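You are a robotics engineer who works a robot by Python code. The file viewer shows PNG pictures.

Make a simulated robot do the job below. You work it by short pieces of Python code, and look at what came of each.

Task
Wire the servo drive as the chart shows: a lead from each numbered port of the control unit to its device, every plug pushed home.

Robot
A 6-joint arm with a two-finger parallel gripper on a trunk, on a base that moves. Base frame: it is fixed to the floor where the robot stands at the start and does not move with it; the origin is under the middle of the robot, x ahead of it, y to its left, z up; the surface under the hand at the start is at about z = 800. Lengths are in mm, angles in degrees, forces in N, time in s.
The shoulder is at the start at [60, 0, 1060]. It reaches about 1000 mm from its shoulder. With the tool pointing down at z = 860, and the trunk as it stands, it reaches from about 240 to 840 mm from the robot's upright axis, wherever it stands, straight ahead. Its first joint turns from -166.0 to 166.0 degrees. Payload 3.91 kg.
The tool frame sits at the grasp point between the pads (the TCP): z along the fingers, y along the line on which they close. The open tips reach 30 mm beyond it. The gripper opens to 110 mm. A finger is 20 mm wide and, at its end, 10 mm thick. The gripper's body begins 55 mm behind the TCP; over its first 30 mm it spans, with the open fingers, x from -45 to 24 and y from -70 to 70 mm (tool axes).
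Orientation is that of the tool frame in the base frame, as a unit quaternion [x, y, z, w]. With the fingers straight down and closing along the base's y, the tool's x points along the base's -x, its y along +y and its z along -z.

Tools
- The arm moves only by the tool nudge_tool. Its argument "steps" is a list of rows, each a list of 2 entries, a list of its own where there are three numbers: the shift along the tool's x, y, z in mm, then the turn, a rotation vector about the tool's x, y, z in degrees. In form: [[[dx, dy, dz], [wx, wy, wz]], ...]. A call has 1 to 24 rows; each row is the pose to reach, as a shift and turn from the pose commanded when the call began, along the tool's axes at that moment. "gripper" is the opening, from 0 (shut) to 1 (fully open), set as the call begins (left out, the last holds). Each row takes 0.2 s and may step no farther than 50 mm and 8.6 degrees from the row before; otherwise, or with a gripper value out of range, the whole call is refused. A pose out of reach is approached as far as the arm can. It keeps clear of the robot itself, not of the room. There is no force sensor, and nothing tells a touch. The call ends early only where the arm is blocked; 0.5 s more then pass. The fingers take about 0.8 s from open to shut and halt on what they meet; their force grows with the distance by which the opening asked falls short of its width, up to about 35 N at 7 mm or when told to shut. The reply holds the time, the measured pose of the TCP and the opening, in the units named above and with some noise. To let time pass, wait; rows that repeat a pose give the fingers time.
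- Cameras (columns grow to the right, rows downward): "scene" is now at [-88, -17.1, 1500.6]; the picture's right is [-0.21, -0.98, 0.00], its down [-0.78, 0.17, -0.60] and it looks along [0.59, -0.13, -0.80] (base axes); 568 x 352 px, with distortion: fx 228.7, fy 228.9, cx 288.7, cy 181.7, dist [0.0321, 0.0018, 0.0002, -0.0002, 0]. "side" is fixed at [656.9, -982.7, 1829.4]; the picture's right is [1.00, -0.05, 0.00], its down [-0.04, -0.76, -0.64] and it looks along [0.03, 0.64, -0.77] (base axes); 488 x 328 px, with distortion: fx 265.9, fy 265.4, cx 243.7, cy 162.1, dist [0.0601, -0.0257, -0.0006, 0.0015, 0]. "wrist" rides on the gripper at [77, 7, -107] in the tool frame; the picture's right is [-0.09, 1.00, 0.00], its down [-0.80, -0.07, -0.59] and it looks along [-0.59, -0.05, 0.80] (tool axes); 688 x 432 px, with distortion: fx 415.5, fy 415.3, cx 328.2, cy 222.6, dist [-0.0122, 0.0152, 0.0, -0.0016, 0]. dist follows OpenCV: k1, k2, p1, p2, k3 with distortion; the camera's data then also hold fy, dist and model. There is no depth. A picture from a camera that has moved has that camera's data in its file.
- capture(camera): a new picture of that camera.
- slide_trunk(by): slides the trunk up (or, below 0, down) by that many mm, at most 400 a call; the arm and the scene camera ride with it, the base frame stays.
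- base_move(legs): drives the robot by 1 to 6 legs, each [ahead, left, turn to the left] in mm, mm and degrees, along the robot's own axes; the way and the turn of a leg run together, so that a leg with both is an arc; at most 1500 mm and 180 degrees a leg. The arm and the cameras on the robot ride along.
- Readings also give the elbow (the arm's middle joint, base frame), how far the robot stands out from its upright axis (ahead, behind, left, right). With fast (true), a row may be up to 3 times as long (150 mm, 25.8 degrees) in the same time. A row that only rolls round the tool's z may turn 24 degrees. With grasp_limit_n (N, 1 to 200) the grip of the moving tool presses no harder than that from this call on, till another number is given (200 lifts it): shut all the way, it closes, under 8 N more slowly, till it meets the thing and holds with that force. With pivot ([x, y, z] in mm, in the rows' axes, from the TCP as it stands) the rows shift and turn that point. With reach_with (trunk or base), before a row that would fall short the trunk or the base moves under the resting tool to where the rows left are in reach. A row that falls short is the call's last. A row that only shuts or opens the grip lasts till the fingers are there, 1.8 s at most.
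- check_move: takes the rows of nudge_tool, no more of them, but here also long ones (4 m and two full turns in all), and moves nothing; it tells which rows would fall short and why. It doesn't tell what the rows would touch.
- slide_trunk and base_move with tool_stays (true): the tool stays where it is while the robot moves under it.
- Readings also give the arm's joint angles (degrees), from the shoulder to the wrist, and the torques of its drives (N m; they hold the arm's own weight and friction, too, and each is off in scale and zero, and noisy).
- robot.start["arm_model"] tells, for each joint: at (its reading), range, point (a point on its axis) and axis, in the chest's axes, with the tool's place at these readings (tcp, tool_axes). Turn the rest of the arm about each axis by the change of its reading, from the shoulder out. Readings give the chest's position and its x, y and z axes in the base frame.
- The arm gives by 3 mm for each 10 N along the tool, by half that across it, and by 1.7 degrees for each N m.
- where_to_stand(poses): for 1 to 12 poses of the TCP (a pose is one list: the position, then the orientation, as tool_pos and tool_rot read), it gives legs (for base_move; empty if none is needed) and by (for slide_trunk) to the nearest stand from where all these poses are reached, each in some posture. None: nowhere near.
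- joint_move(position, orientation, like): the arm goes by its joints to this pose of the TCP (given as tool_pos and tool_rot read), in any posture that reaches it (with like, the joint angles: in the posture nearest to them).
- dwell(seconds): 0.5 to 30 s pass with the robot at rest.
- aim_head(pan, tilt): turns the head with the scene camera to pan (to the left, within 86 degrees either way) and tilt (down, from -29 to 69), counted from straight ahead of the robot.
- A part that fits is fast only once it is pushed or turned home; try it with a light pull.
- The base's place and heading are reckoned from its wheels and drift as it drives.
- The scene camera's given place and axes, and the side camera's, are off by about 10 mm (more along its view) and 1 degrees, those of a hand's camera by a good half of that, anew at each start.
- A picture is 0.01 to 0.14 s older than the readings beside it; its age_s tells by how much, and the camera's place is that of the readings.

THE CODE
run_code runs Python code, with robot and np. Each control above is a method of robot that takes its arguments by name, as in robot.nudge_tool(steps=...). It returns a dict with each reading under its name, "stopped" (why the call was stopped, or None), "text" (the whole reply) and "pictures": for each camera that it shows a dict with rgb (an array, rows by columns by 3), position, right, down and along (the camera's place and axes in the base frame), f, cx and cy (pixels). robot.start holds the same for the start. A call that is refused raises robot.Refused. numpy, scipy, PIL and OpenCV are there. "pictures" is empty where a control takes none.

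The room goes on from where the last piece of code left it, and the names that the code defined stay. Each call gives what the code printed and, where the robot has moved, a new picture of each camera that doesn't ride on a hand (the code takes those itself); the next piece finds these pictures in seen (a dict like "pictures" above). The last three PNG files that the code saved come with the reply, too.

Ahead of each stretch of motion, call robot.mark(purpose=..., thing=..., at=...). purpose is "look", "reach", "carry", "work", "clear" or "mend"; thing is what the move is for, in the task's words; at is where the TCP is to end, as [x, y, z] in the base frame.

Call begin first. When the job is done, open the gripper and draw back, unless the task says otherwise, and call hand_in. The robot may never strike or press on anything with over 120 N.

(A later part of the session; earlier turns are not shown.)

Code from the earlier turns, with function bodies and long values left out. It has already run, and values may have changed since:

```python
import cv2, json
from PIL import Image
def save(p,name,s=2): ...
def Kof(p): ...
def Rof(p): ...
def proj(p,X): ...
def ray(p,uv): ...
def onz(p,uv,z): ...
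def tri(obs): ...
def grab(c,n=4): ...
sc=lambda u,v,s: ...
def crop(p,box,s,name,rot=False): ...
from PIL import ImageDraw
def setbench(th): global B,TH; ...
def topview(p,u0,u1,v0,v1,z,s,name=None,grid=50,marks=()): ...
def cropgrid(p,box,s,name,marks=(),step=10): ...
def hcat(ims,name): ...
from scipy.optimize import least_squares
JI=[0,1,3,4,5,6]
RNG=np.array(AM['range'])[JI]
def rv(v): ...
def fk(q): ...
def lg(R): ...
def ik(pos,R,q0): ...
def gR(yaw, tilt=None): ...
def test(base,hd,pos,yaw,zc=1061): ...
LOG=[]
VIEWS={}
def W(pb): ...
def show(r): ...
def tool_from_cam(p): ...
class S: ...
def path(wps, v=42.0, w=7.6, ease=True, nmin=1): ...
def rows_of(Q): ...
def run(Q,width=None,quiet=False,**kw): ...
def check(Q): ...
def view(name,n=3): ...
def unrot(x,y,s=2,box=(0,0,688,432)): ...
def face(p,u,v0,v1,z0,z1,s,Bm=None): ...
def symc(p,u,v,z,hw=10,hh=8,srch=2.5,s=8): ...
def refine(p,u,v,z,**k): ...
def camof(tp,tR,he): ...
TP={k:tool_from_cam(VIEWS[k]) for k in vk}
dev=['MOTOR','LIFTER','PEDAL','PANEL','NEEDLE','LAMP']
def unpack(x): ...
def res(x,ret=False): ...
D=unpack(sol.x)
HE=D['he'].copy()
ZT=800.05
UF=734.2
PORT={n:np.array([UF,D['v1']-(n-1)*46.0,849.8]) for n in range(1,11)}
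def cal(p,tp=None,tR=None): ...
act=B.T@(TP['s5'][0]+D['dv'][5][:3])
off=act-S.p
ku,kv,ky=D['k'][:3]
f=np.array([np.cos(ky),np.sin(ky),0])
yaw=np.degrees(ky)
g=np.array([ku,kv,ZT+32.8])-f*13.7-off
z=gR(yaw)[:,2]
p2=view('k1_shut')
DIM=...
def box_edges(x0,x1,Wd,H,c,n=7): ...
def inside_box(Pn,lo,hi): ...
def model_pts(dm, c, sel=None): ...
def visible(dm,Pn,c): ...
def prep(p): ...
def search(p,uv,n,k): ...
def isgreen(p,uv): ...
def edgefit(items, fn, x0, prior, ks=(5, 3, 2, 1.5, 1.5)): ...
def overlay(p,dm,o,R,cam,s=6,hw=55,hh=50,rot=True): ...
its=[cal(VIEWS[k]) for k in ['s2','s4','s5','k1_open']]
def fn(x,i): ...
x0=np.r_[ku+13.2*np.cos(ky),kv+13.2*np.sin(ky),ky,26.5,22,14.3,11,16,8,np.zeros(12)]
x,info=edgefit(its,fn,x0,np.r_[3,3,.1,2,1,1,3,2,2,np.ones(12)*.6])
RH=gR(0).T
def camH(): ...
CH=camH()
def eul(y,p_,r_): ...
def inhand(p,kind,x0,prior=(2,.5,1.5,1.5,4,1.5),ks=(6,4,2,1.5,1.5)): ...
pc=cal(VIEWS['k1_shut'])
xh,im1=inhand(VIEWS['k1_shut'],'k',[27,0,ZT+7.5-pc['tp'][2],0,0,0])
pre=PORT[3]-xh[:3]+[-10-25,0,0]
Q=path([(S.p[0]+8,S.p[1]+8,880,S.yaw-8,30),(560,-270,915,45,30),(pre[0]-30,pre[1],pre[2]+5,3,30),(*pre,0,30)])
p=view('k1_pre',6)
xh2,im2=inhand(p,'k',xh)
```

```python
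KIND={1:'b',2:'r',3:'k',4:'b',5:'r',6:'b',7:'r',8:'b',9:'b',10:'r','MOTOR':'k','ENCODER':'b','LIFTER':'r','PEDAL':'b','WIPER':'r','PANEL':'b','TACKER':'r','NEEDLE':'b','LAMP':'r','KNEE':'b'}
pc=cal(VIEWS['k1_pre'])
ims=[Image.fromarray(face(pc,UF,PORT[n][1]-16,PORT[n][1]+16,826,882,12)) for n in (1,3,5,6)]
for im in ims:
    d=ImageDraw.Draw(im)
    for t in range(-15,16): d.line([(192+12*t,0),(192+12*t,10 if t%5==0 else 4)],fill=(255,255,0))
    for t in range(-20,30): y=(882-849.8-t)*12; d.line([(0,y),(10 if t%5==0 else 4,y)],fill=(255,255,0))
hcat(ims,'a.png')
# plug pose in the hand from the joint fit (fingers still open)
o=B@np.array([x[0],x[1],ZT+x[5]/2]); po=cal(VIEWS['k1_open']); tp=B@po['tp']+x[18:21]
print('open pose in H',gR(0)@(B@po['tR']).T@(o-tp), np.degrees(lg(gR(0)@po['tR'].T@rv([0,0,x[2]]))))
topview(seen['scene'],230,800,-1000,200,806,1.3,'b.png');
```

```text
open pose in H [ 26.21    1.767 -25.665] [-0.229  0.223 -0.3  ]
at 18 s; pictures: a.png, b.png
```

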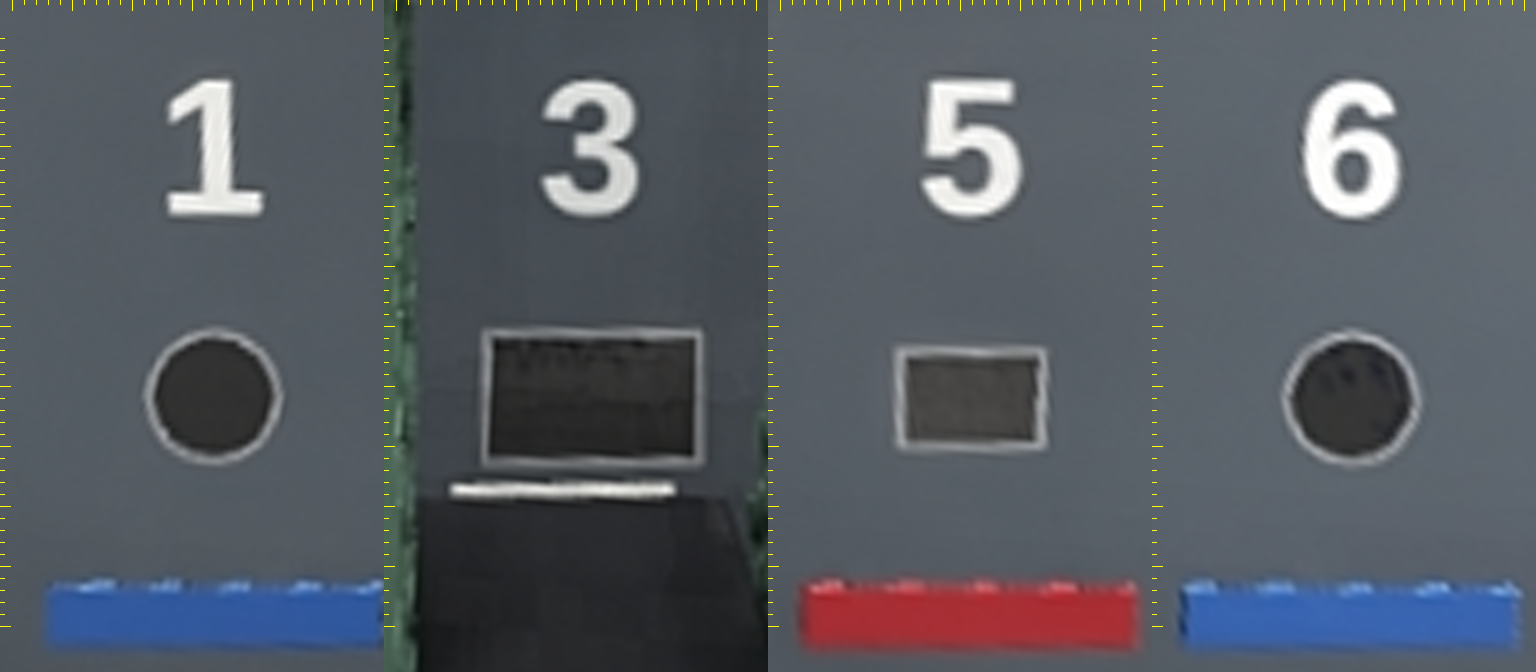

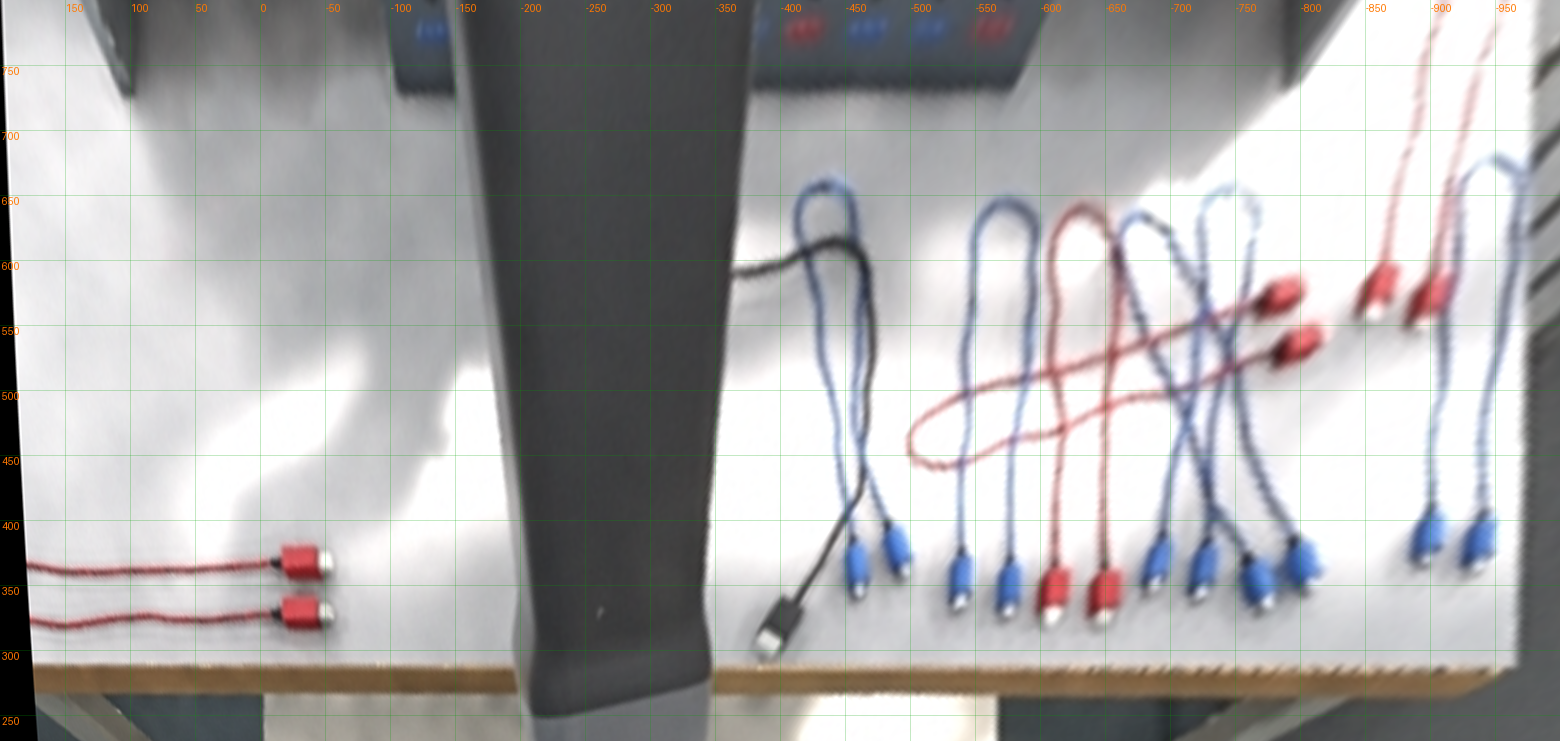

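```python
RIM={'k':(8.95,5.4),'r':(5.95,3.95),'b':(5.35,5.35)}
def rimtpl(kind,s,sig):
    a,b=RIM[kind]; hw=int((a+2)*s); hh=int((b+2)*s); yy,xx=np.mgrid[-hh:hh,-hw:hw]; xx=(xx+.5)/s; yy=(yy+.5)/s
    d=np.hypot(xx,yy)-a if kind=='b' else np.maximum(np.abs(xx)-a,np.abs(yy)-b)
    t=np.where(np.abs(d)<.35,170.,np.where(d<0,50.,90.)).astype(np.float32); return cv2.GaussianBlur(t,(0,0),sig*s),hw,hh
def hp(a,s): return a-cv2.GaussianBlur(a,(0,0),1.2*s)
def findport(pc,n,srch=3.,s=8):
    X=PORT[n]; dist=np.linalg.norm(B@X-pc['position']); t,hw,hh=rimtpl(KIND[n],s,.55*dist/415); k=int(srch*s)
    a=face(pc,X[0],X[1]-(hw+k)/s,X[1]+(hw+k)/s,X[2]-(hh+k)/s,X[2]+(hh+k)/s,s).astype(np.float32).mean(2)
    m=cv2.matchTemplate(hp(a,s),hp(t,s),cv2.TM_CCOEFF_NORMED); j,i=np.unravel_index(m.argmax(),m.shape)
    if not(0<i<m.shape[1]-1 and 0<j<m.shape[0]-1): return None,0
    q=lambda a,b,c:.5*(a-c)/(a-2*b+c); di=q(*m[j,i-1:i+2]); dj=q(*m[j-1:j+2,i])
    return proj(pc,B@(X+[0,-(i+di-k)/s,-(j+dj-k)/s]))[0],m.max()
DIG={}
def finddigit(pc,n,srch=3.,s=8):
    X=PORT[n]+[0,0,21.]; t=DIG[n]; hh,hw=t.shape[0]//2,t.shape[1]//2; k=int(srch*s)
    a=face(pc,X[0],X[1]-(hw+k)/s,X[1]+(hw+k)/s,X[2]-(hh+k)/s,X[2]+(hh+k)/s,s).astype(np.float32).mean(2)
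    m=cv2.matchTemplate(a,t,cv2.TM_CCOEFF_NORMED); j,i=np.unravel_index(m.argmax(),m.shape)
    if not(0<i<m.shape[1]-1 and 0<j<m.shape[0]-1): return None,0
    q=lambda a,b,c:.5*(a-c)/(a-2*b+c); di=q(*m[j,i-1:i+2]); dj=q(*m[j-1:j+2,i])
    return proj(pc,B@(X+[0,-(i+di-k)/s,-(j+dj-k)/s]))[0],m.max()
def inview(pc,X):
    c=(B@X-pc['position'])@Rof(pc).T
    if c[2]<50 or abs(c[0])>1.2*c[2] or abs(c[1])>c[2]: return False
    uv=proj(pc,B@X)[0]; return 10<uv[0]<678 and 8<uv[1]<345
def landmarks(pc,srch=3.,thr=.72):
    obs=[]
    for n in PORT:
        if inview(pc,PORT[n]):
            uv,c=findport(pc,n,srch)
            if c>thr: obs.append((n,0,uv,c))
        if n in DIG and inview(pc,PORT[n]+[0,0,21]):
            uv,c=finddigit(pc,n,srch)
            if c>.9: obs.append((n,21,uv,c))
    return obs
def register(p,sp=1.,sr=.12,srch=3.,learn=True,quiet=False):
    tp,tR=tool_from_cam(p); pc=cal(p); obs=landmarks(pc,srch); p['obs']=obs
    def rs(e):
        c=camof(tp+e[:3],rv(e[3:])@tR,HE)
        return np.r_[np.concatenate([(proj(c,B@(PORT[n]+[0,0,dz]))[0]-uv)/.3 for n,dz,uv,_ in obs]+[[]]),e[:3]/sp,np.degrees(e[3:])/sr]
    s=least_squares(rs,np.zeros(6),loss='soft_l1',f_scale=2,x_scale='jac'); e=s.x; pc=cal(p,tp+e[:3],rv(e[3:])@tR)
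    if not quiet: print('reg',[('%s%s'%(n,'d' if dz else ''),round(float(c),2)) for n,dz,_,c in obs],'max res px %.2f'%(np.abs(rs(e)[:-6]).max()*.3 if obs else -1),'shift',np.round(B.T@e[:3],2),np.round(np.degrees(B.T@e[3:]),2))
    if learn:
        for n,dz,uv,c in obs:
            if dz==0 and n not in DIG and isinstance(n,int) and c>.8 and inview(pc,PORT[n]+[0,0,28]):
                X=PORT[n]; hw=10 if n==10 else 7; a=face(pc,X[0],X[1]-hw,X[1]+hw,X[2]+13,X[2]+29,8).astype(np.float32)
                if np.mean(a[...,1]>1.08*a[...,2])<.02 and a.max()>150 and np.median(a[0])>40: DIG[n]=a.mean(2)
    return pc
for k in ['s3','s4','k1_pre']: pc=register(VIEWS[k],learn=False)
print(pc['tp']-S.p,np.degrees(lg(pc['tR']@S.R.T)))
def fit_edges_ok(): pass
_mp=model_pts
def inhand(p,kind,x0,prior=(.7,.6,.5,.3,3,.3),ks=(4,2.5,1.5,1.5),quiet=False):
    dm=dict(DIM[kind]); dm['held']=True
    fn=lambda x,i:(dm,x[:3],eul(*x[3:6]),CH)
    x,info=edgefit([p],fn,np.array(x0,float),prior,ks); tip=x[:3]+eul(*x[3:6])@np.array([dm['Lt'],0,0])
    if not quiet: print('inhand',np.round(x,2),'tip',np.round(tip,2),'n',info['n'],'med %.2f'%info['med'],'sd',np.round(info['sd'],2))
    return x,overlay(p,*fn(x,0))
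def model_pts(dm,c,sel=None):
    if sel is None and dm.get('held') and dm['t']=='box':
        sel=[e for e in _mp(dm,c)[3] if not(e[0]==0 and (e[1]==0 or (e[1]==2 and (e[4]==1 or e[6]>.3))))]
    return _mp(dm,c,sel)
xh,im1=inhand(VIEWS['k1_shut'],'k',[26.2,0,-25.4,0,0,0]); xh2,im2=inhand(VIEWS['k1_pre'],'k',[26.2,0,-25.4,0,0,0]); hcat([im1,im2],'a.png')
```

```text
reg [('1', 0.92), ('2', 0.91), ('3', 0.88), ('4', 0.91), ('6', 0.88), ('7', 0.9), ('9', 0.88), ('10', 0.92), ('LIFTER', 0.89), ('PEDAL', 0.91), ('PANEL', 0.94), ('NEEDLE', 0.92), ('LAMP', 0.88)] max res px 0.28 shift [0.54 0.06 0.35] [ 0.15  0.04 -0.04]
reg [('1', 0.84), ('2', 0.89), ('3', 0.87), ('6', 0.93), ('7', 0.9), ('8', 0.91)] max res px 0.12 shift [-0.62 -0.78  0.32] [-0.09 -0.01  0.03]
reg [('1', 0.95), ('2', 0.95), ('3', 0.84), ('5', 0.95), ('6', 0.93)] max res px 0.18 shift [-0.92  1.47  1.32] [-0.04 -0.01 -0.01]
[ 0.205  3.586 -0.036] [-0.048  0.145 -0.187]
inhand [ 25.73   0.15 -25.49   0.07   2.26  -0.05] tip [ 35.62   0.16 -25.88] n 28 med 0.21 sd [0.47 0.13 0.24 0.24 0.31 0.28]
inhand [ 26.32   0.07 -25.41   0.18   0.16  -0.05] tip [ 36.22   0.1  -25.44] n 29 med 0.09 sd [0.47 0.11 0.23 0.22 0.3  0.27]
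at 18 s; pictures: a.png
```

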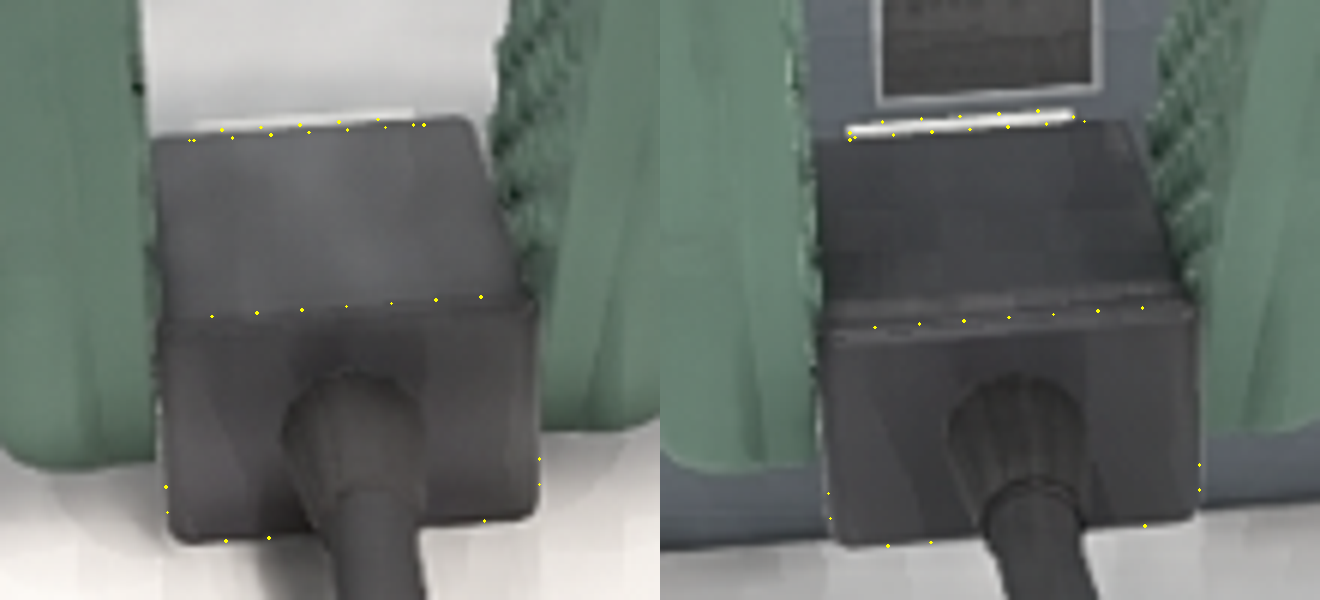

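```python
def model_pts(dm,c,sel=None):
    if sel is None and dm.get('held') and dm['t']=='box':
        sel=[e for e in _mp(dm,c)[3] if not(e[0]==0 and (e[1]==0 or e[7] or (e[1]==2 and (e[4]==1 or e[6]>.3))))]
    return _mp(dm,c,sel)
def tiperr(pc,xh,kind,n):
    Rh=pc['tR']@RH; Rp=Rh@eul(*xh[3:6]); tip=pc['tp']+Rh@xh[:3]+Rp[:,0]*DIM[kind]['Lt']; e=tip-PORT[n]; a=np.degrees(lg(Rp))
    print('tip - port',np.round(e,2),'roll,pitch,yaw',np.round(a,2),'act-cmd',np.round(pc['tp']-S.p,2)); return e,a
pc=register(VIEWS['k1_pre']); print(DIG.keys())
xh=np.array([26.3,.1,-25.45,0,0,0]); e,a=tiperr(pc,xh,'k',3)
robot.mark(purpose='work',thing='black lead, push plug home in port 3',at=W(PORT[3]+[-26,0,25.5]))
g=S.p-e+[-3,0,0]
run(path([(g[0]-10,g[1],g[2],0,30),(*g,0,30)],v=9)); p=view('k1_near',4); pc=register(p); xh2,im=inhand(p,'k',xh); tiperr(pc,xh,'k',3); im.save('a.png')
```

```text
reg [('1', 0.95), ('2', 0.95), ('3', 0.84), ('5', 0.95), ('6', 0.93)] max res px 0.18 shift [-0.92  1.47  1.32] [-0.04 -0.01 -0.01]
dict_keys([1, 3, 5, 6])
tip - port [-23.69   3.97  -0.47] roll,pitch,yaw [-0.05  0.14 -0.19] act-cmd [ 0.2   3.59 -0.04]
t 19.4 pos [ 695.7 -219.9  875.3] yaw -0.3 tilt 29.8 w 21.7 q [-33.9, 35.6, 0.0, 81.0, -10.9, 34.6, 19.9] stop None
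k1_near cam-derived minus cmd [0.33 1.67 0.8 ] [ 0.02  0.19 -0.14]
reg [('1', 0.96), ('1d', 0.99), ('2', 0.96), ('3d', 0.99), ('4', 0.87), ('5', 0.96), ('5d', 0.99), ('6', 0.94), ('6d', 0.99)] max res px 0.13 shift [-0.42  1.17  0.38] [-0.04 -0.01 -0.04]
inhand [ 26.5    0.01 -25.42   0.16   0.23  -0.08] tip [ 36.4    0.04 -25.46] n 22 med 0.08 sd [0.48 0.11 0.23 0.22 0.38 0.27]
tip - port [-3.3  -0.73  1.19] roll,pitch,yaw [-0.03  0.18 -0.17] act-cmd [-0.08  2.84  1.18]
at 19 s; pictures: scene, side, a.png
```

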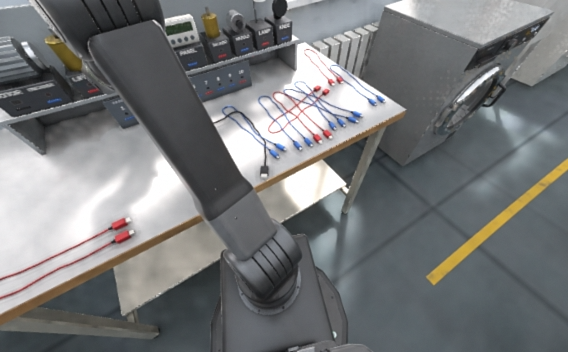

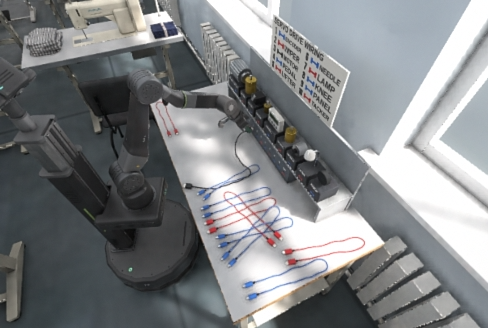

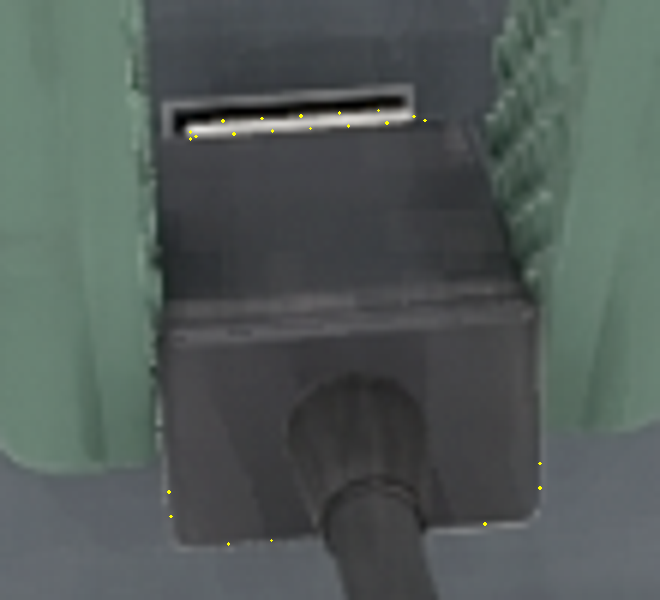

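```python
e,a=tiperr(pc,xh,'k',3); g=S.p-e
run([(g[0]-2,g[1],g[2],0,30),(g[0]+1,g[1],g[2],0,30),(g[0]+5,g[1],g[2],0,30)]); p=view('k1_in',4); pc=register(p); xh2,im=inhand(p,'k',xh); tiperr(pc,xh,'k',3); im.save('a.png'); print(S.r['joint torques'], LOG[-2]['r']['joint torques'])
```

```text
tip - port [-3.3  -0.73  1.19] roll,pitch,yaw [-0.03  0.18 -0.17] act-cmd [-0.08  2.84  1.18]
t 20.5 pos [ 701.2 -218.4  875.3] yaw -0.0 tilt 29.5 w 21.7 q [-33.7, 36.3, 0.0, 79.6, -10.2, 35.4, 19.0] stop None
k1_in cam-derived minus cmd [-2.51  0.48  1.51] [0.06 0.42 0.07]
reg [('1', 0.94), ('1d', 1.0), ('2', 0.96), ('2d', 0.99), ('3d', 0.98), ('4', 0.9), ('5', 0.95), ('5d', 0.99), ('6', 0.91)] max res px 0.13 shift [-0.74  1.77  0.26] [-0.01  0.01 -0.1 ]
inhand [ 26.58  -0.02 -25.4    0.1    0.04  -0.07] tip [ 36.48   0.   -25.41] n 22 med 0.32 sd [0.49 0.12 0.24 0.23 0.48 0.28]
tip - port [ 1.72 -0.46  0.44] roll,pitch,yaw [ 0.05  0.42 -0.03] act-cmd [-3.25  2.26  1.77]
[1.67, -21.58, 0.21, -10.32, -1.45, -1.34, -0.03] [-0.24, -21.47, 0.3, -8.35, -1.02, -0.54, -0.04]
at 20 s; pictures: scene, side, a.png
```

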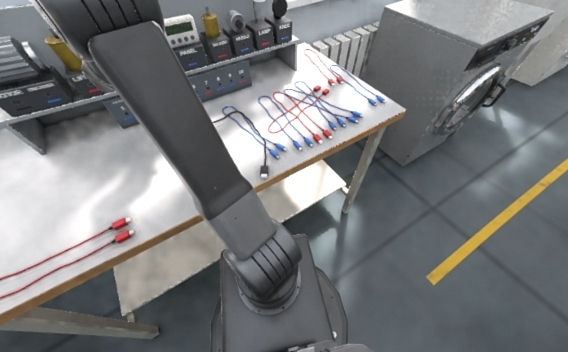

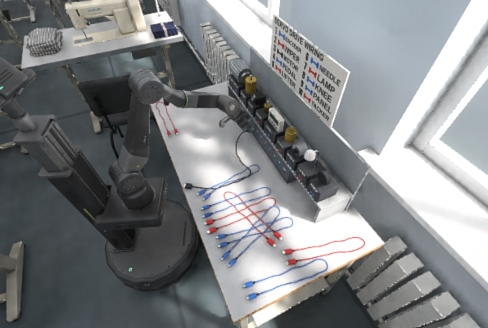

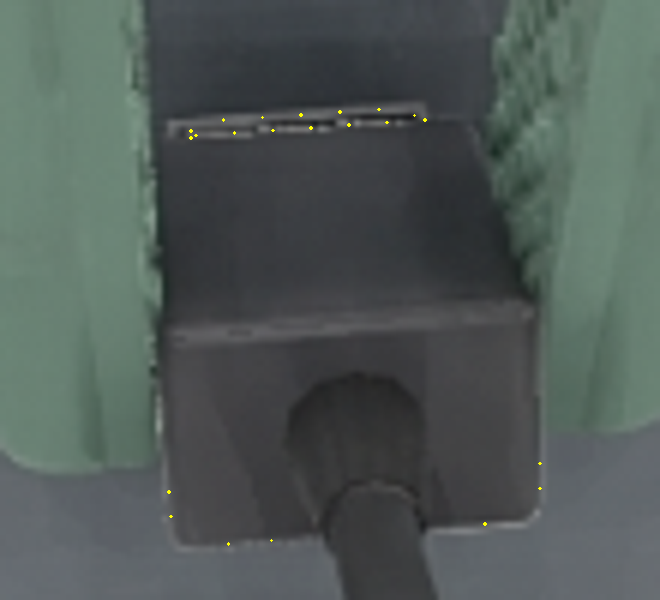

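```python
g=S.p+[0,.4,-.4]
run([(g[0]+3,g[1],g[2],0,30),(g[0]+6,g[1],g[2],0,30)]); p=view('k1_in2',4); pc=register(p); xh2,im=inhand(p,'k',xh); tiperr(pc,xh,'k',3); im.save('a.png'); print(S.r['joint torques'])
```

```text
t 21.1 pos [ 705.5 -218.5  874. ] yaw -0.1 tilt 29.2 w 21.7 q [-33.6, 36.9, 0.0, 78.6, -9.8, 36.4, 18.6] stop None
k1_in2 cam-derived minus cmd [-5.14  0.05  1.05] [ 0.12  0.92 -0.12]
reg [('1', 0.94), ('1d', 0.99), ('2', 0.96), ('2d', 1.0), ('3d', 0.98), ('4', 0.9), ('5', 0.96), ('5d', 0.99), ('6', 0.85)] max res px 0.12 shift [-0.97  1.92  1.42] [-0.09 -0.   -0.  ]
inhand [ 26.13  -0.08 -25.5   -0.04   1.36  -0.02] tip [ 36.02  -0.09 -25.73] n 21 med 0.71 sd [0.51 0.15 0.25 0.27 0.5  0.28]
tip - port [ 4.64 -0.41  0.43] roll,pitch,yaw [ 0.03  0.92 -0.12] act-cmd [-6.11  1.97  2.47]
[1.74, -21.67, 0.23, -12.82, -1.85, -2.53, 0.0]
at 21 s; pictures: scene, side, a.png
```

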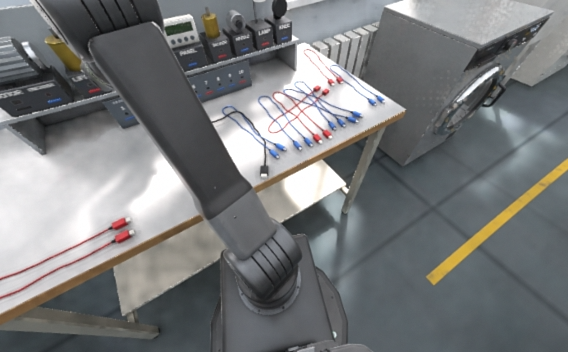

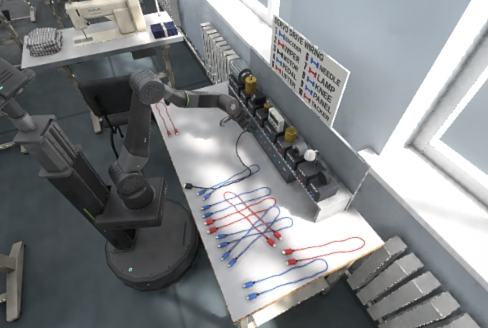

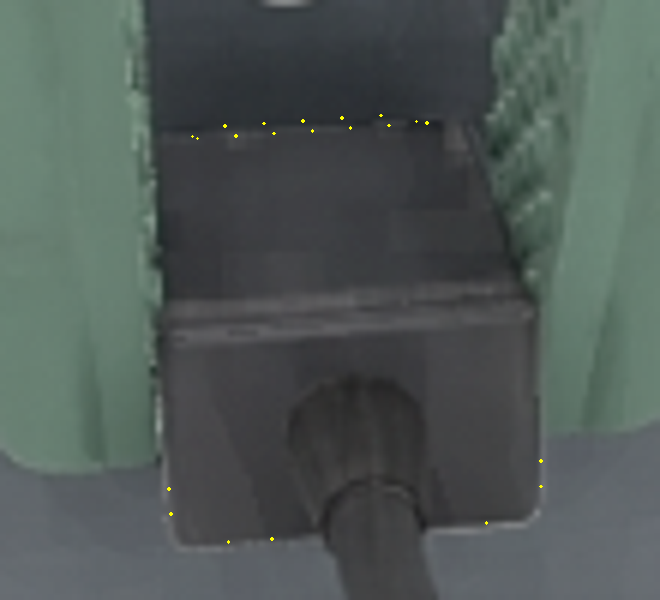

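```python
def pose_about_tip(tip,xh,kind,yaw,tilt):
    R=gR(yaw,tilt)@RH; return tip-R@(xh[:3]+eul(*xh[3:6])[:,0]*DIM[kind]['Lt'])
def cmd_tip(xh,kind): return S.p+S.R@RH@(xh[:3]+eul(*xh[3:6])[:,0]*DIM[kind]['Lt'])
t0=cmd_tip(xh,'k')
Q=[(*pose_about_tip(t0+np.array([10,.2,-1.])*a,xh,'k',0,30+1.2*a),0,30+1.2*a) for a in (.35,.7,1)]
run(Q); p=view('k1_in3',4); pc=register(p); xh2,im=inhand(p,'k',xh); tiperr(pc,xh,'k',3); im.save('a.png'); print(S.r['joint torques'])
```

```text
t 21.9 pos [ 709.3 -219.1  873.5] yaw -0.4 tilt 29.8 w 21.7 q [-33.6, 37.4, 0.0, 78.1, -10.4, 35.8, 19.4] stop None
k1_in3 cam-derived minus cmd [-11.47   1.09   3.01] [ 0.01  1.46 -0.33]
reg [('1', 0.95), ('1d', 0.99), ('2', 0.96), ('2d', 0.99), ('3d', 0.98), ('4', 0.92), ('5', 0.96), ('5d', 0.99)] max res px 0.12 shift [-0.28  0.91  0.78] [-0.   -0.   -0.03]
inhand [ 26.09   0.08 -25.61   0.02   1.56  -0.04] tip [ 35.99   0.09 -25.88] n 19 med 0.16 sd [0.53 0.18 0.26 0.28 0.48 0.28]
tip - port [ 8.77 -0.34  0.4 ] roll,pitch,yaw [ 0.    0.25 -0.36] act-cmd [-11.75   2.     3.79]
[1.65, -20.77, 0.23, -17.82, -2.54, -4.87, -0.12]
at 22 s; pictures: scene, side, a.png
```

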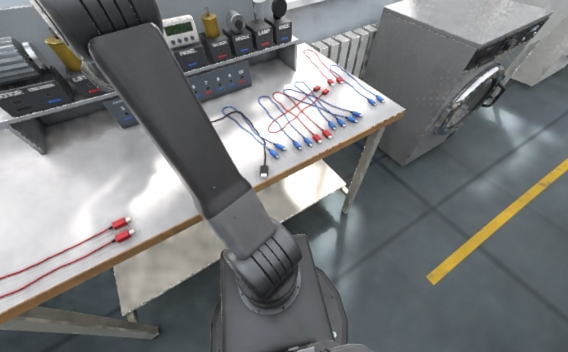

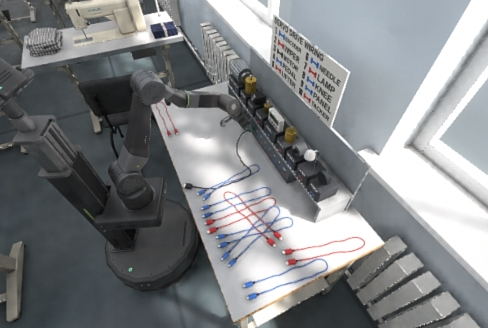

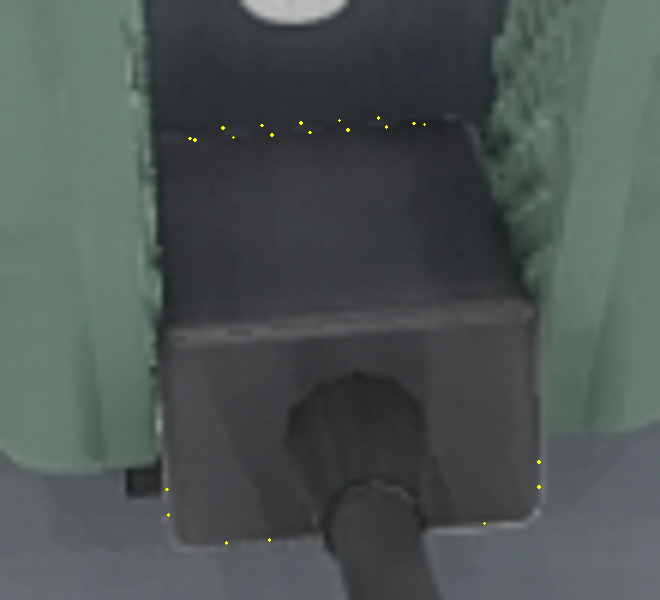

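```python
t0=cmd_tip(xh,'k')
Q=[(*pose_about_tip(t0+np.array([5.5,.1,-.9])*a,xh,'k',0,31.2+.7*a),0,31.2+.7*a) for a in (.5,1)]
run(Q); p=view('k1_in4',4); pc=register(p); xh2,im=inhand(p,'k',xh); tiperr(pc,xh,'k',3); im.save('a.png'); print(S.r['joint torques'])
```

```text
t 22.4 pos [ 709.4 -219.2  873.5] yaw -0.1 tilt 29.7 w 21.7 q [-33.5, 37.7, 0.0, 77.8, -10.0, 35.9, 18.8] stop None
k1_in4 cam-derived minus cmd [-15.7    0.76   4.52] [ 0.07  2.13 -0.14]
reg [('1', 0.93), ('1d', 0.99), ('2', 0.95), ('2d', 0.99), ('3d', 0.98), ('4', 0.9), ('5', 0.95), ('5d', 0.99)] max res px 0.10 shift [-1.15  1.09  0.57] [ 0.    0.   -0.02]
inhand [ 26.02   0.11 -25.6    0.     1.52   0.05] tip [ 35.92   0.11 -25.87] n 20 med 0.15 sd [0.52 0.17 0.25 0.28 0.49 0.28]
tip - port [ 8.88 -0.23  0.36] roll,pitch,yaw [ 0.07  0.23 -0.16] act-cmd [-16.85   1.85   5.08]
[1.06, -18.06, 0.24, -21.18, -3.02, -7.04, -0.13]
at 22 s; pictures: scene, side, a.png
```

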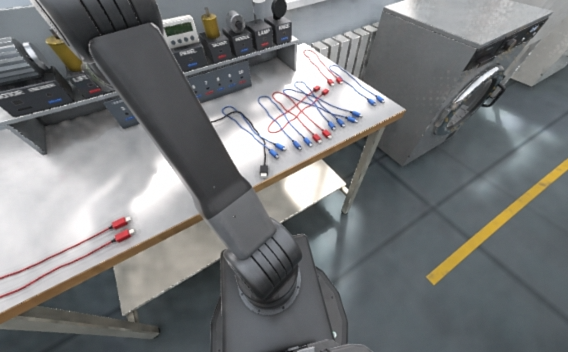

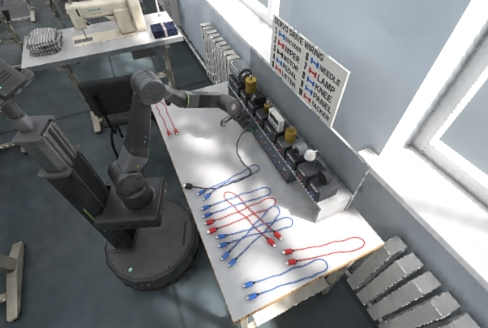

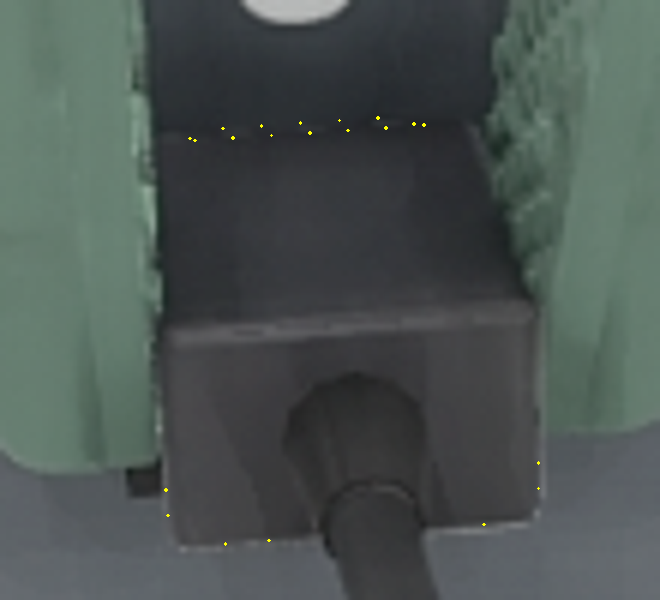

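```python
act=pc['tp'].copy(); neu=act-[0,2.0,.8]
robot.mark(purpose='work',thing='black lead, light pull on the plug in port 3',at=W(neu-[3,0,0]))
a=np.r_[S.p,0,S.tilt]; b=np.r_[neu-[3,0,0],0,30]
run([a+(b-a)*t for t in (.45,.85,1)]); p=view('k1_pull',4); pc=register(p); xh2,im=inhand(p,'k',xh); tiperr(pc,xh,'k',3); im.save('a.png'); print(S.r['joint torques'])
```

```text
t 23.2 pos [ 709.1 -219.   873.2] yaw -0.1 tilt 30.2 w 21.7 q [-33.7, 36.6, 0.0, 79.5, -11.1, 34.6, 19.9] stop None
k1_pull cam-derived minus cmd [ 2.62  0.66 -0.43] [-0.05 -0.31 -0.23]
reg [('1', 0.95), ('1d', 0.99), ('2', 0.95), ('2d', 0.99), ('3d', 0.98), ('4', 0.93), ('5', 0.96), ('5d', 0.99)] max res px 0.12 shift [0.07 1.42 0.92] [-0.05 -0.01  0.02]
inhand [ 25.87   0.11 -25.68  -0.02   1.92   0.05] tip [ 35.77   0.1  -26.01] n 20 med 0.15 sd [0.53 0.18 0.27 0.29 0.47 0.29]
tip - port [ 8.81 -0.25  0.4 ] roll,pitch,yaw [-0.09 -0.32 -0.21] act-cmd [2.69 2.08 0.49]
[-0.87, -23.61, 0.24, -6.12, -0.57, 0.85, -0.08]
at 23 s; pictures: scene, side, a.png
```

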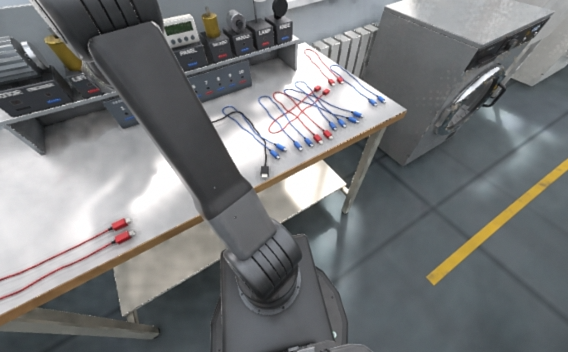

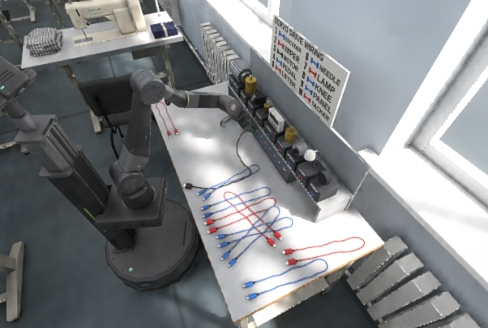

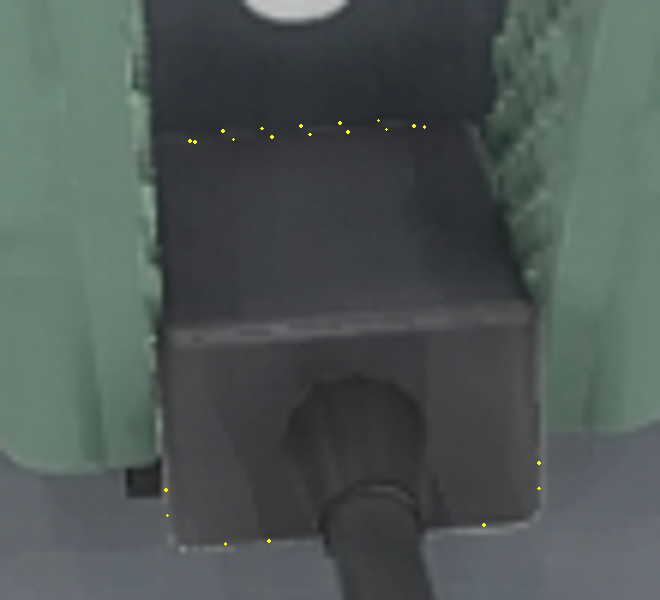

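```python
BASE=np.array([20.8,-243.6]); ZC=870.
def iktest(pos,yaw,tilt=30,q0=None):
    r=S.r; Rb=B.T@np.array(r['chest axes']).T; c=B.T@np.array(r['chest position']); p=Rb.T@(np.array(pos,float)-c); R=Rb.T@gR(yaw,tilt)
    az=np.degrees(np.arctan2(p[1],p[0]-60)); hd=np.degrees(np.arctan2(Rb[1,0],Rb[0,0]))
    q,e=ik(p,R,[-az,35,85,0,60,az-(yaw-hd)] if q0 is None else q0); return q,e
def pathok(Q):
    q=np.array(S.r['joint angles'])[JI]; qs=[]; es=[]
    for a in Q:
        q,e=iktest(a[:3],a[3],a[4],q); qs.append(q); es.append(e)
    qs=np.array(qs); mg=np.minimum(qs-RNG[:,0],RNG[:,1]-qs).min(0); ok=mg.min()>1.5 and max(es)<1 and np.abs(qs[:,4]).min()>8
    print('rows',len(Q),'end q',np.round(qs[-1]),'margin',np.round(mg),'minJ5 %.0f'%qs[:,4].min(),'OK' if ok else 'BAD'); return ok
GB=13.7 # TCP behind body centre
def grasp_pose(c,yaw,back=0):
    f=np.array([np.cos(np.radians(yaw)),np.sin(np.radians(yaw)),0]); return np.array([c[0],c[1],ZT+32.5])-f*GB-gR(yaw)[:,2]*back
for y in (135,140,147): print(y,iktest(grasp_pose((322,-400),y),y),iktest(grasp_pose((322,-400),y,55),y))
topview(grab('side',6),250,750,-600,-150,808,2.5,'a.png'); topview(grab('scene',6),250,750,-600,-150,808,2.5,'b.png');
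```

```text
135 (array([   2.578,   25.322,  102.44 ,   10.478,   80.657, -163.463]), np.float64(2.7698089920473083e-13)) (array([   3.929,   23.526,   95.07 ,    9.695,   89.879, -162.971]), np.float64(2.1173336594250154e-13))
140 (array([   1.108,   25.54 ,  102.449,    8.756,   80.893, -166.281]), np.float64(2.9386577314197253e-13)) (array([   2.237,   23.784,   95.008,    8.1  ,   90.128, -165.866]), np.float64(3.0321668973951603e-13))
147 (array([  -0.971,   25.737,  102.634,    6.322,   81.012, -170.208]), np.float64(2.5085036118342956e-13)) (array([  -0.155,   24.01 ,   95.121,    5.844,   90.272, -169.904]), np.float64(1.5650627763302191e-13))
at 23 s; pictures: a.png, b.png
```

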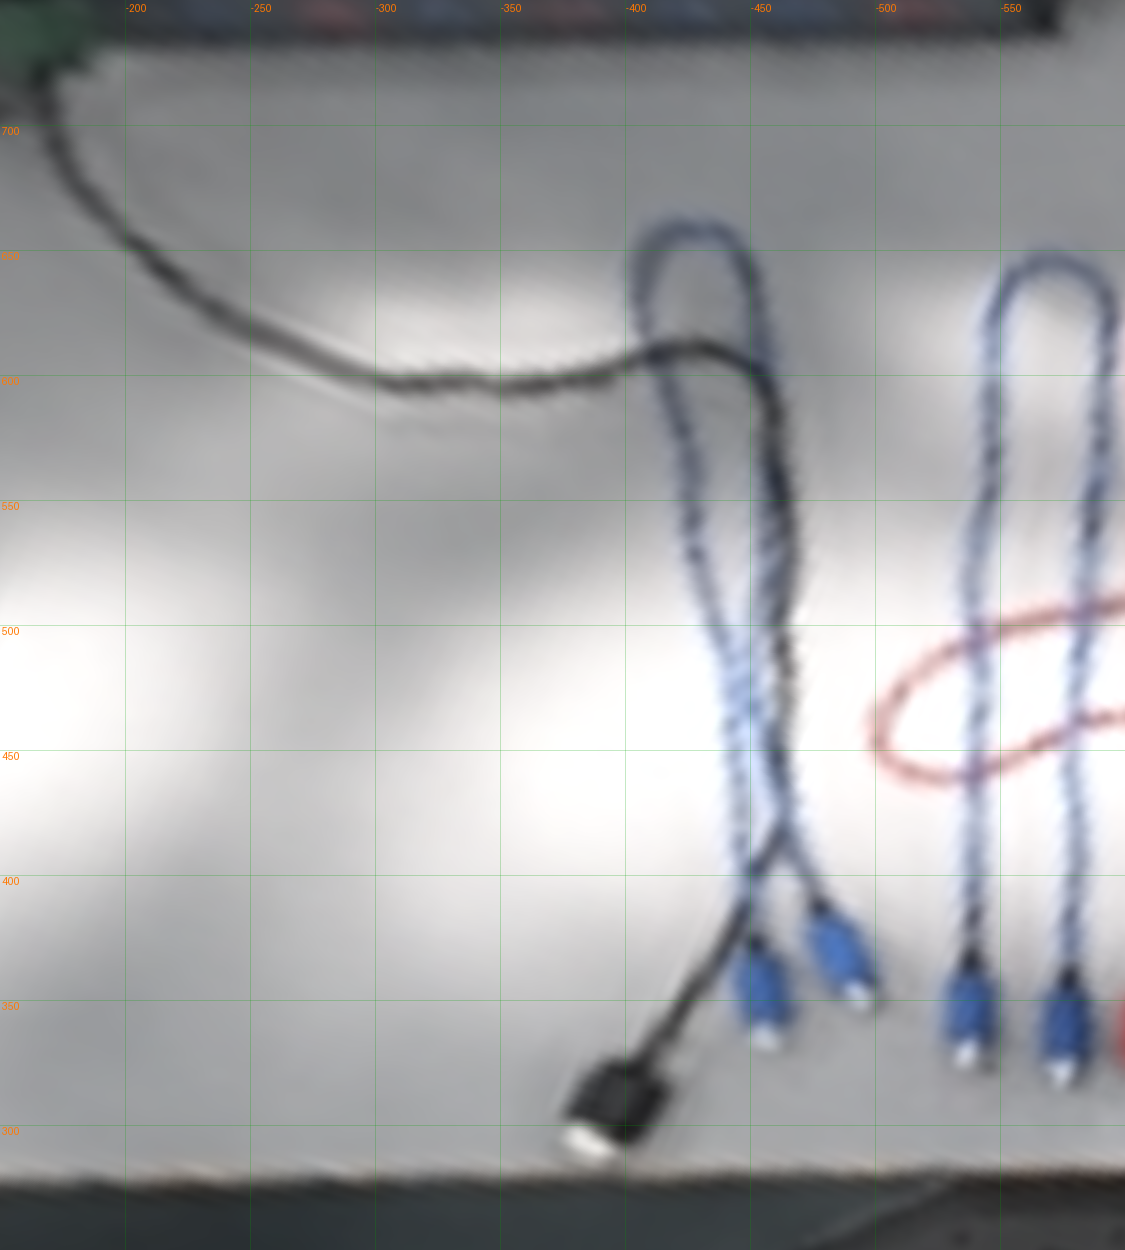

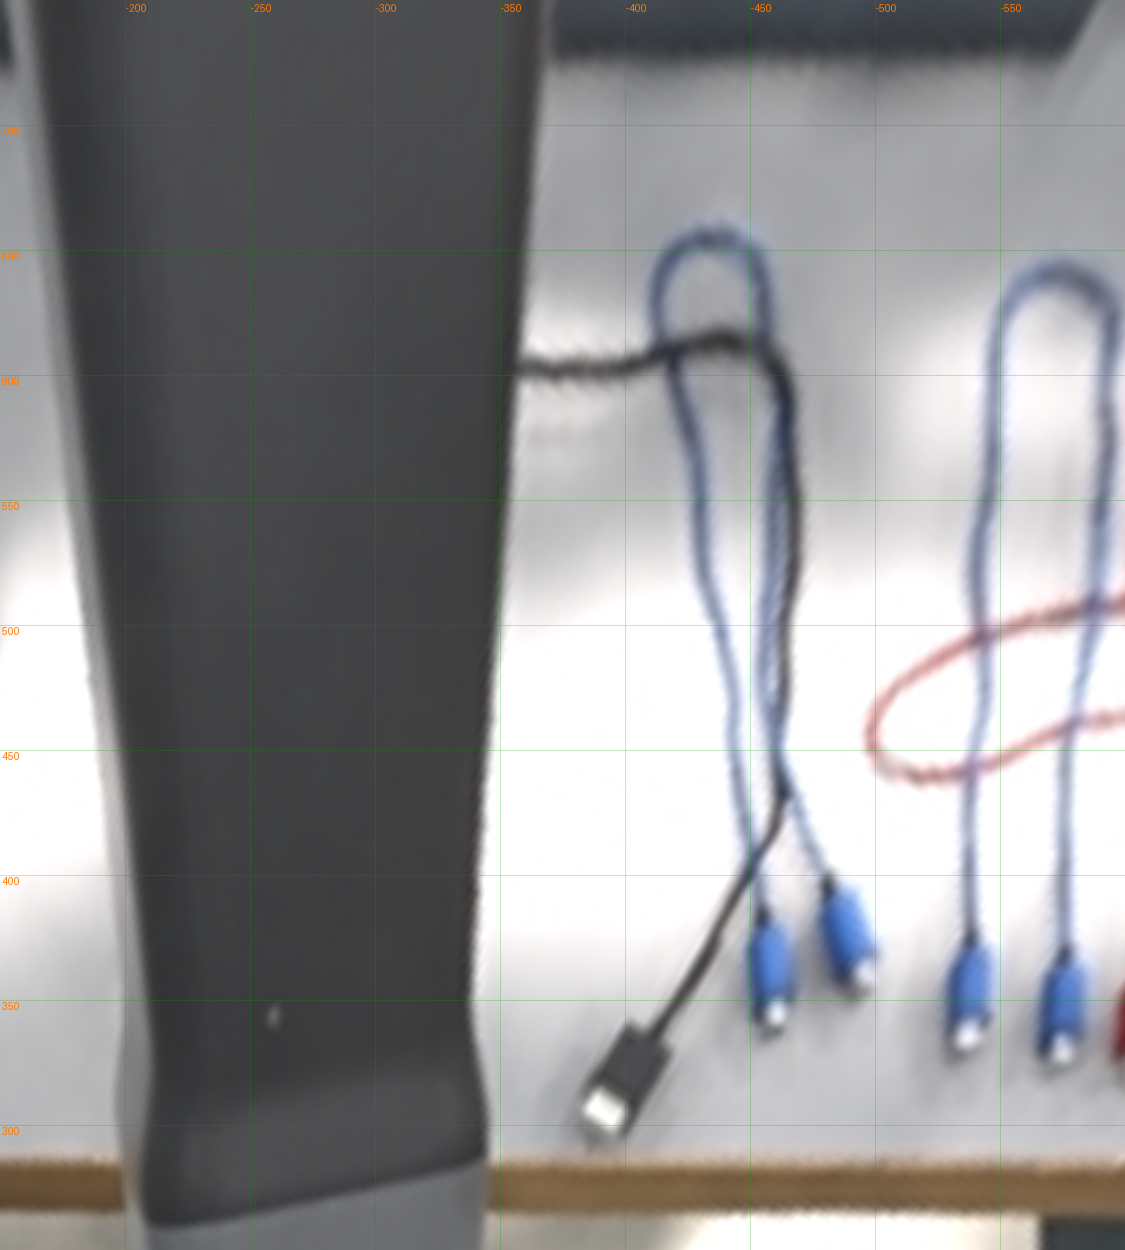

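```python
def release(width,what):
    robot.mark(purpose='clear',thing=what,at=W(S.p-S.R[:,2]*40))
    run([(S.p[0]+2,S.p[1],S.p[2],S.yaw,S.tilt)],width=width,quiet=True)
def goto_hover(c,yaw,what,via=(),back=55,width=None,retreat=True,name=None):
    h=grasp_pose(c,yaw,back); w=[]
    if retreat: w.append((*(S.p-S.R[:,2]*45-[8,0,0]),S.yaw,30))
    w+=list(via)+[(*h,yaw,30)]
    Q=path(w)
    if not pathok(Q): raise RuntimeError('path')
    robot.mark(purpose='reach',thing=what,at=W(grasp_pose(c,yaw)))
    run(Q,width=width); return view(name or 'hov%d'%len(VIEWS),4)
release(31,'black plug in port 3')
p=view('k1_rel',3); pc=register(p)
p=goto_hover((315,-398),145,'second plug of the black lead',via=[(600,-270,950,25,30),(420,-400,925,115,30)],width=36,name='k2_hov')
crop(p,(0,0,688,432),2,'a.png',True); crop(VIEWS['k1_rel'],(200,100,460,300),4,'b.png',True)
```

```text
k1_rel cam-derived minus cmd [-1.92  1.37  0.56] [ 0.21  0.16 -0.05]
reg [('1', 0.95), ('1d', 0.99), ('2', 0.96), ('2d', 0.99), ('3d', 0.98), ('4', 0.83), ('5', 0.96), ('5d', 0.99), ('6', 0.85)] max res px 0.16 shift [-0.26  0.12  1.05] [ 0.01 -0.   -0.11]
rows 22 end q [   0.   23.   96.    7.   90. -169.] margin [130.  84.  56. 133.  20.   3.] minJ5 37 OK
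t 29.5 pos [ 349.3 -421.6  880.6] yaw 144.9 tilt 30.0 w 35.8 q [0.4, 23.2, 0.0, 96.0, 6.6, 89.9, -168.6] stop None
k2_hov cam-derived minus cmd [-0.65 -0.54  0.44] [-0.01 -0.08  0.02]
at 30 s; pictures: scene, side, a.png, b.png
```

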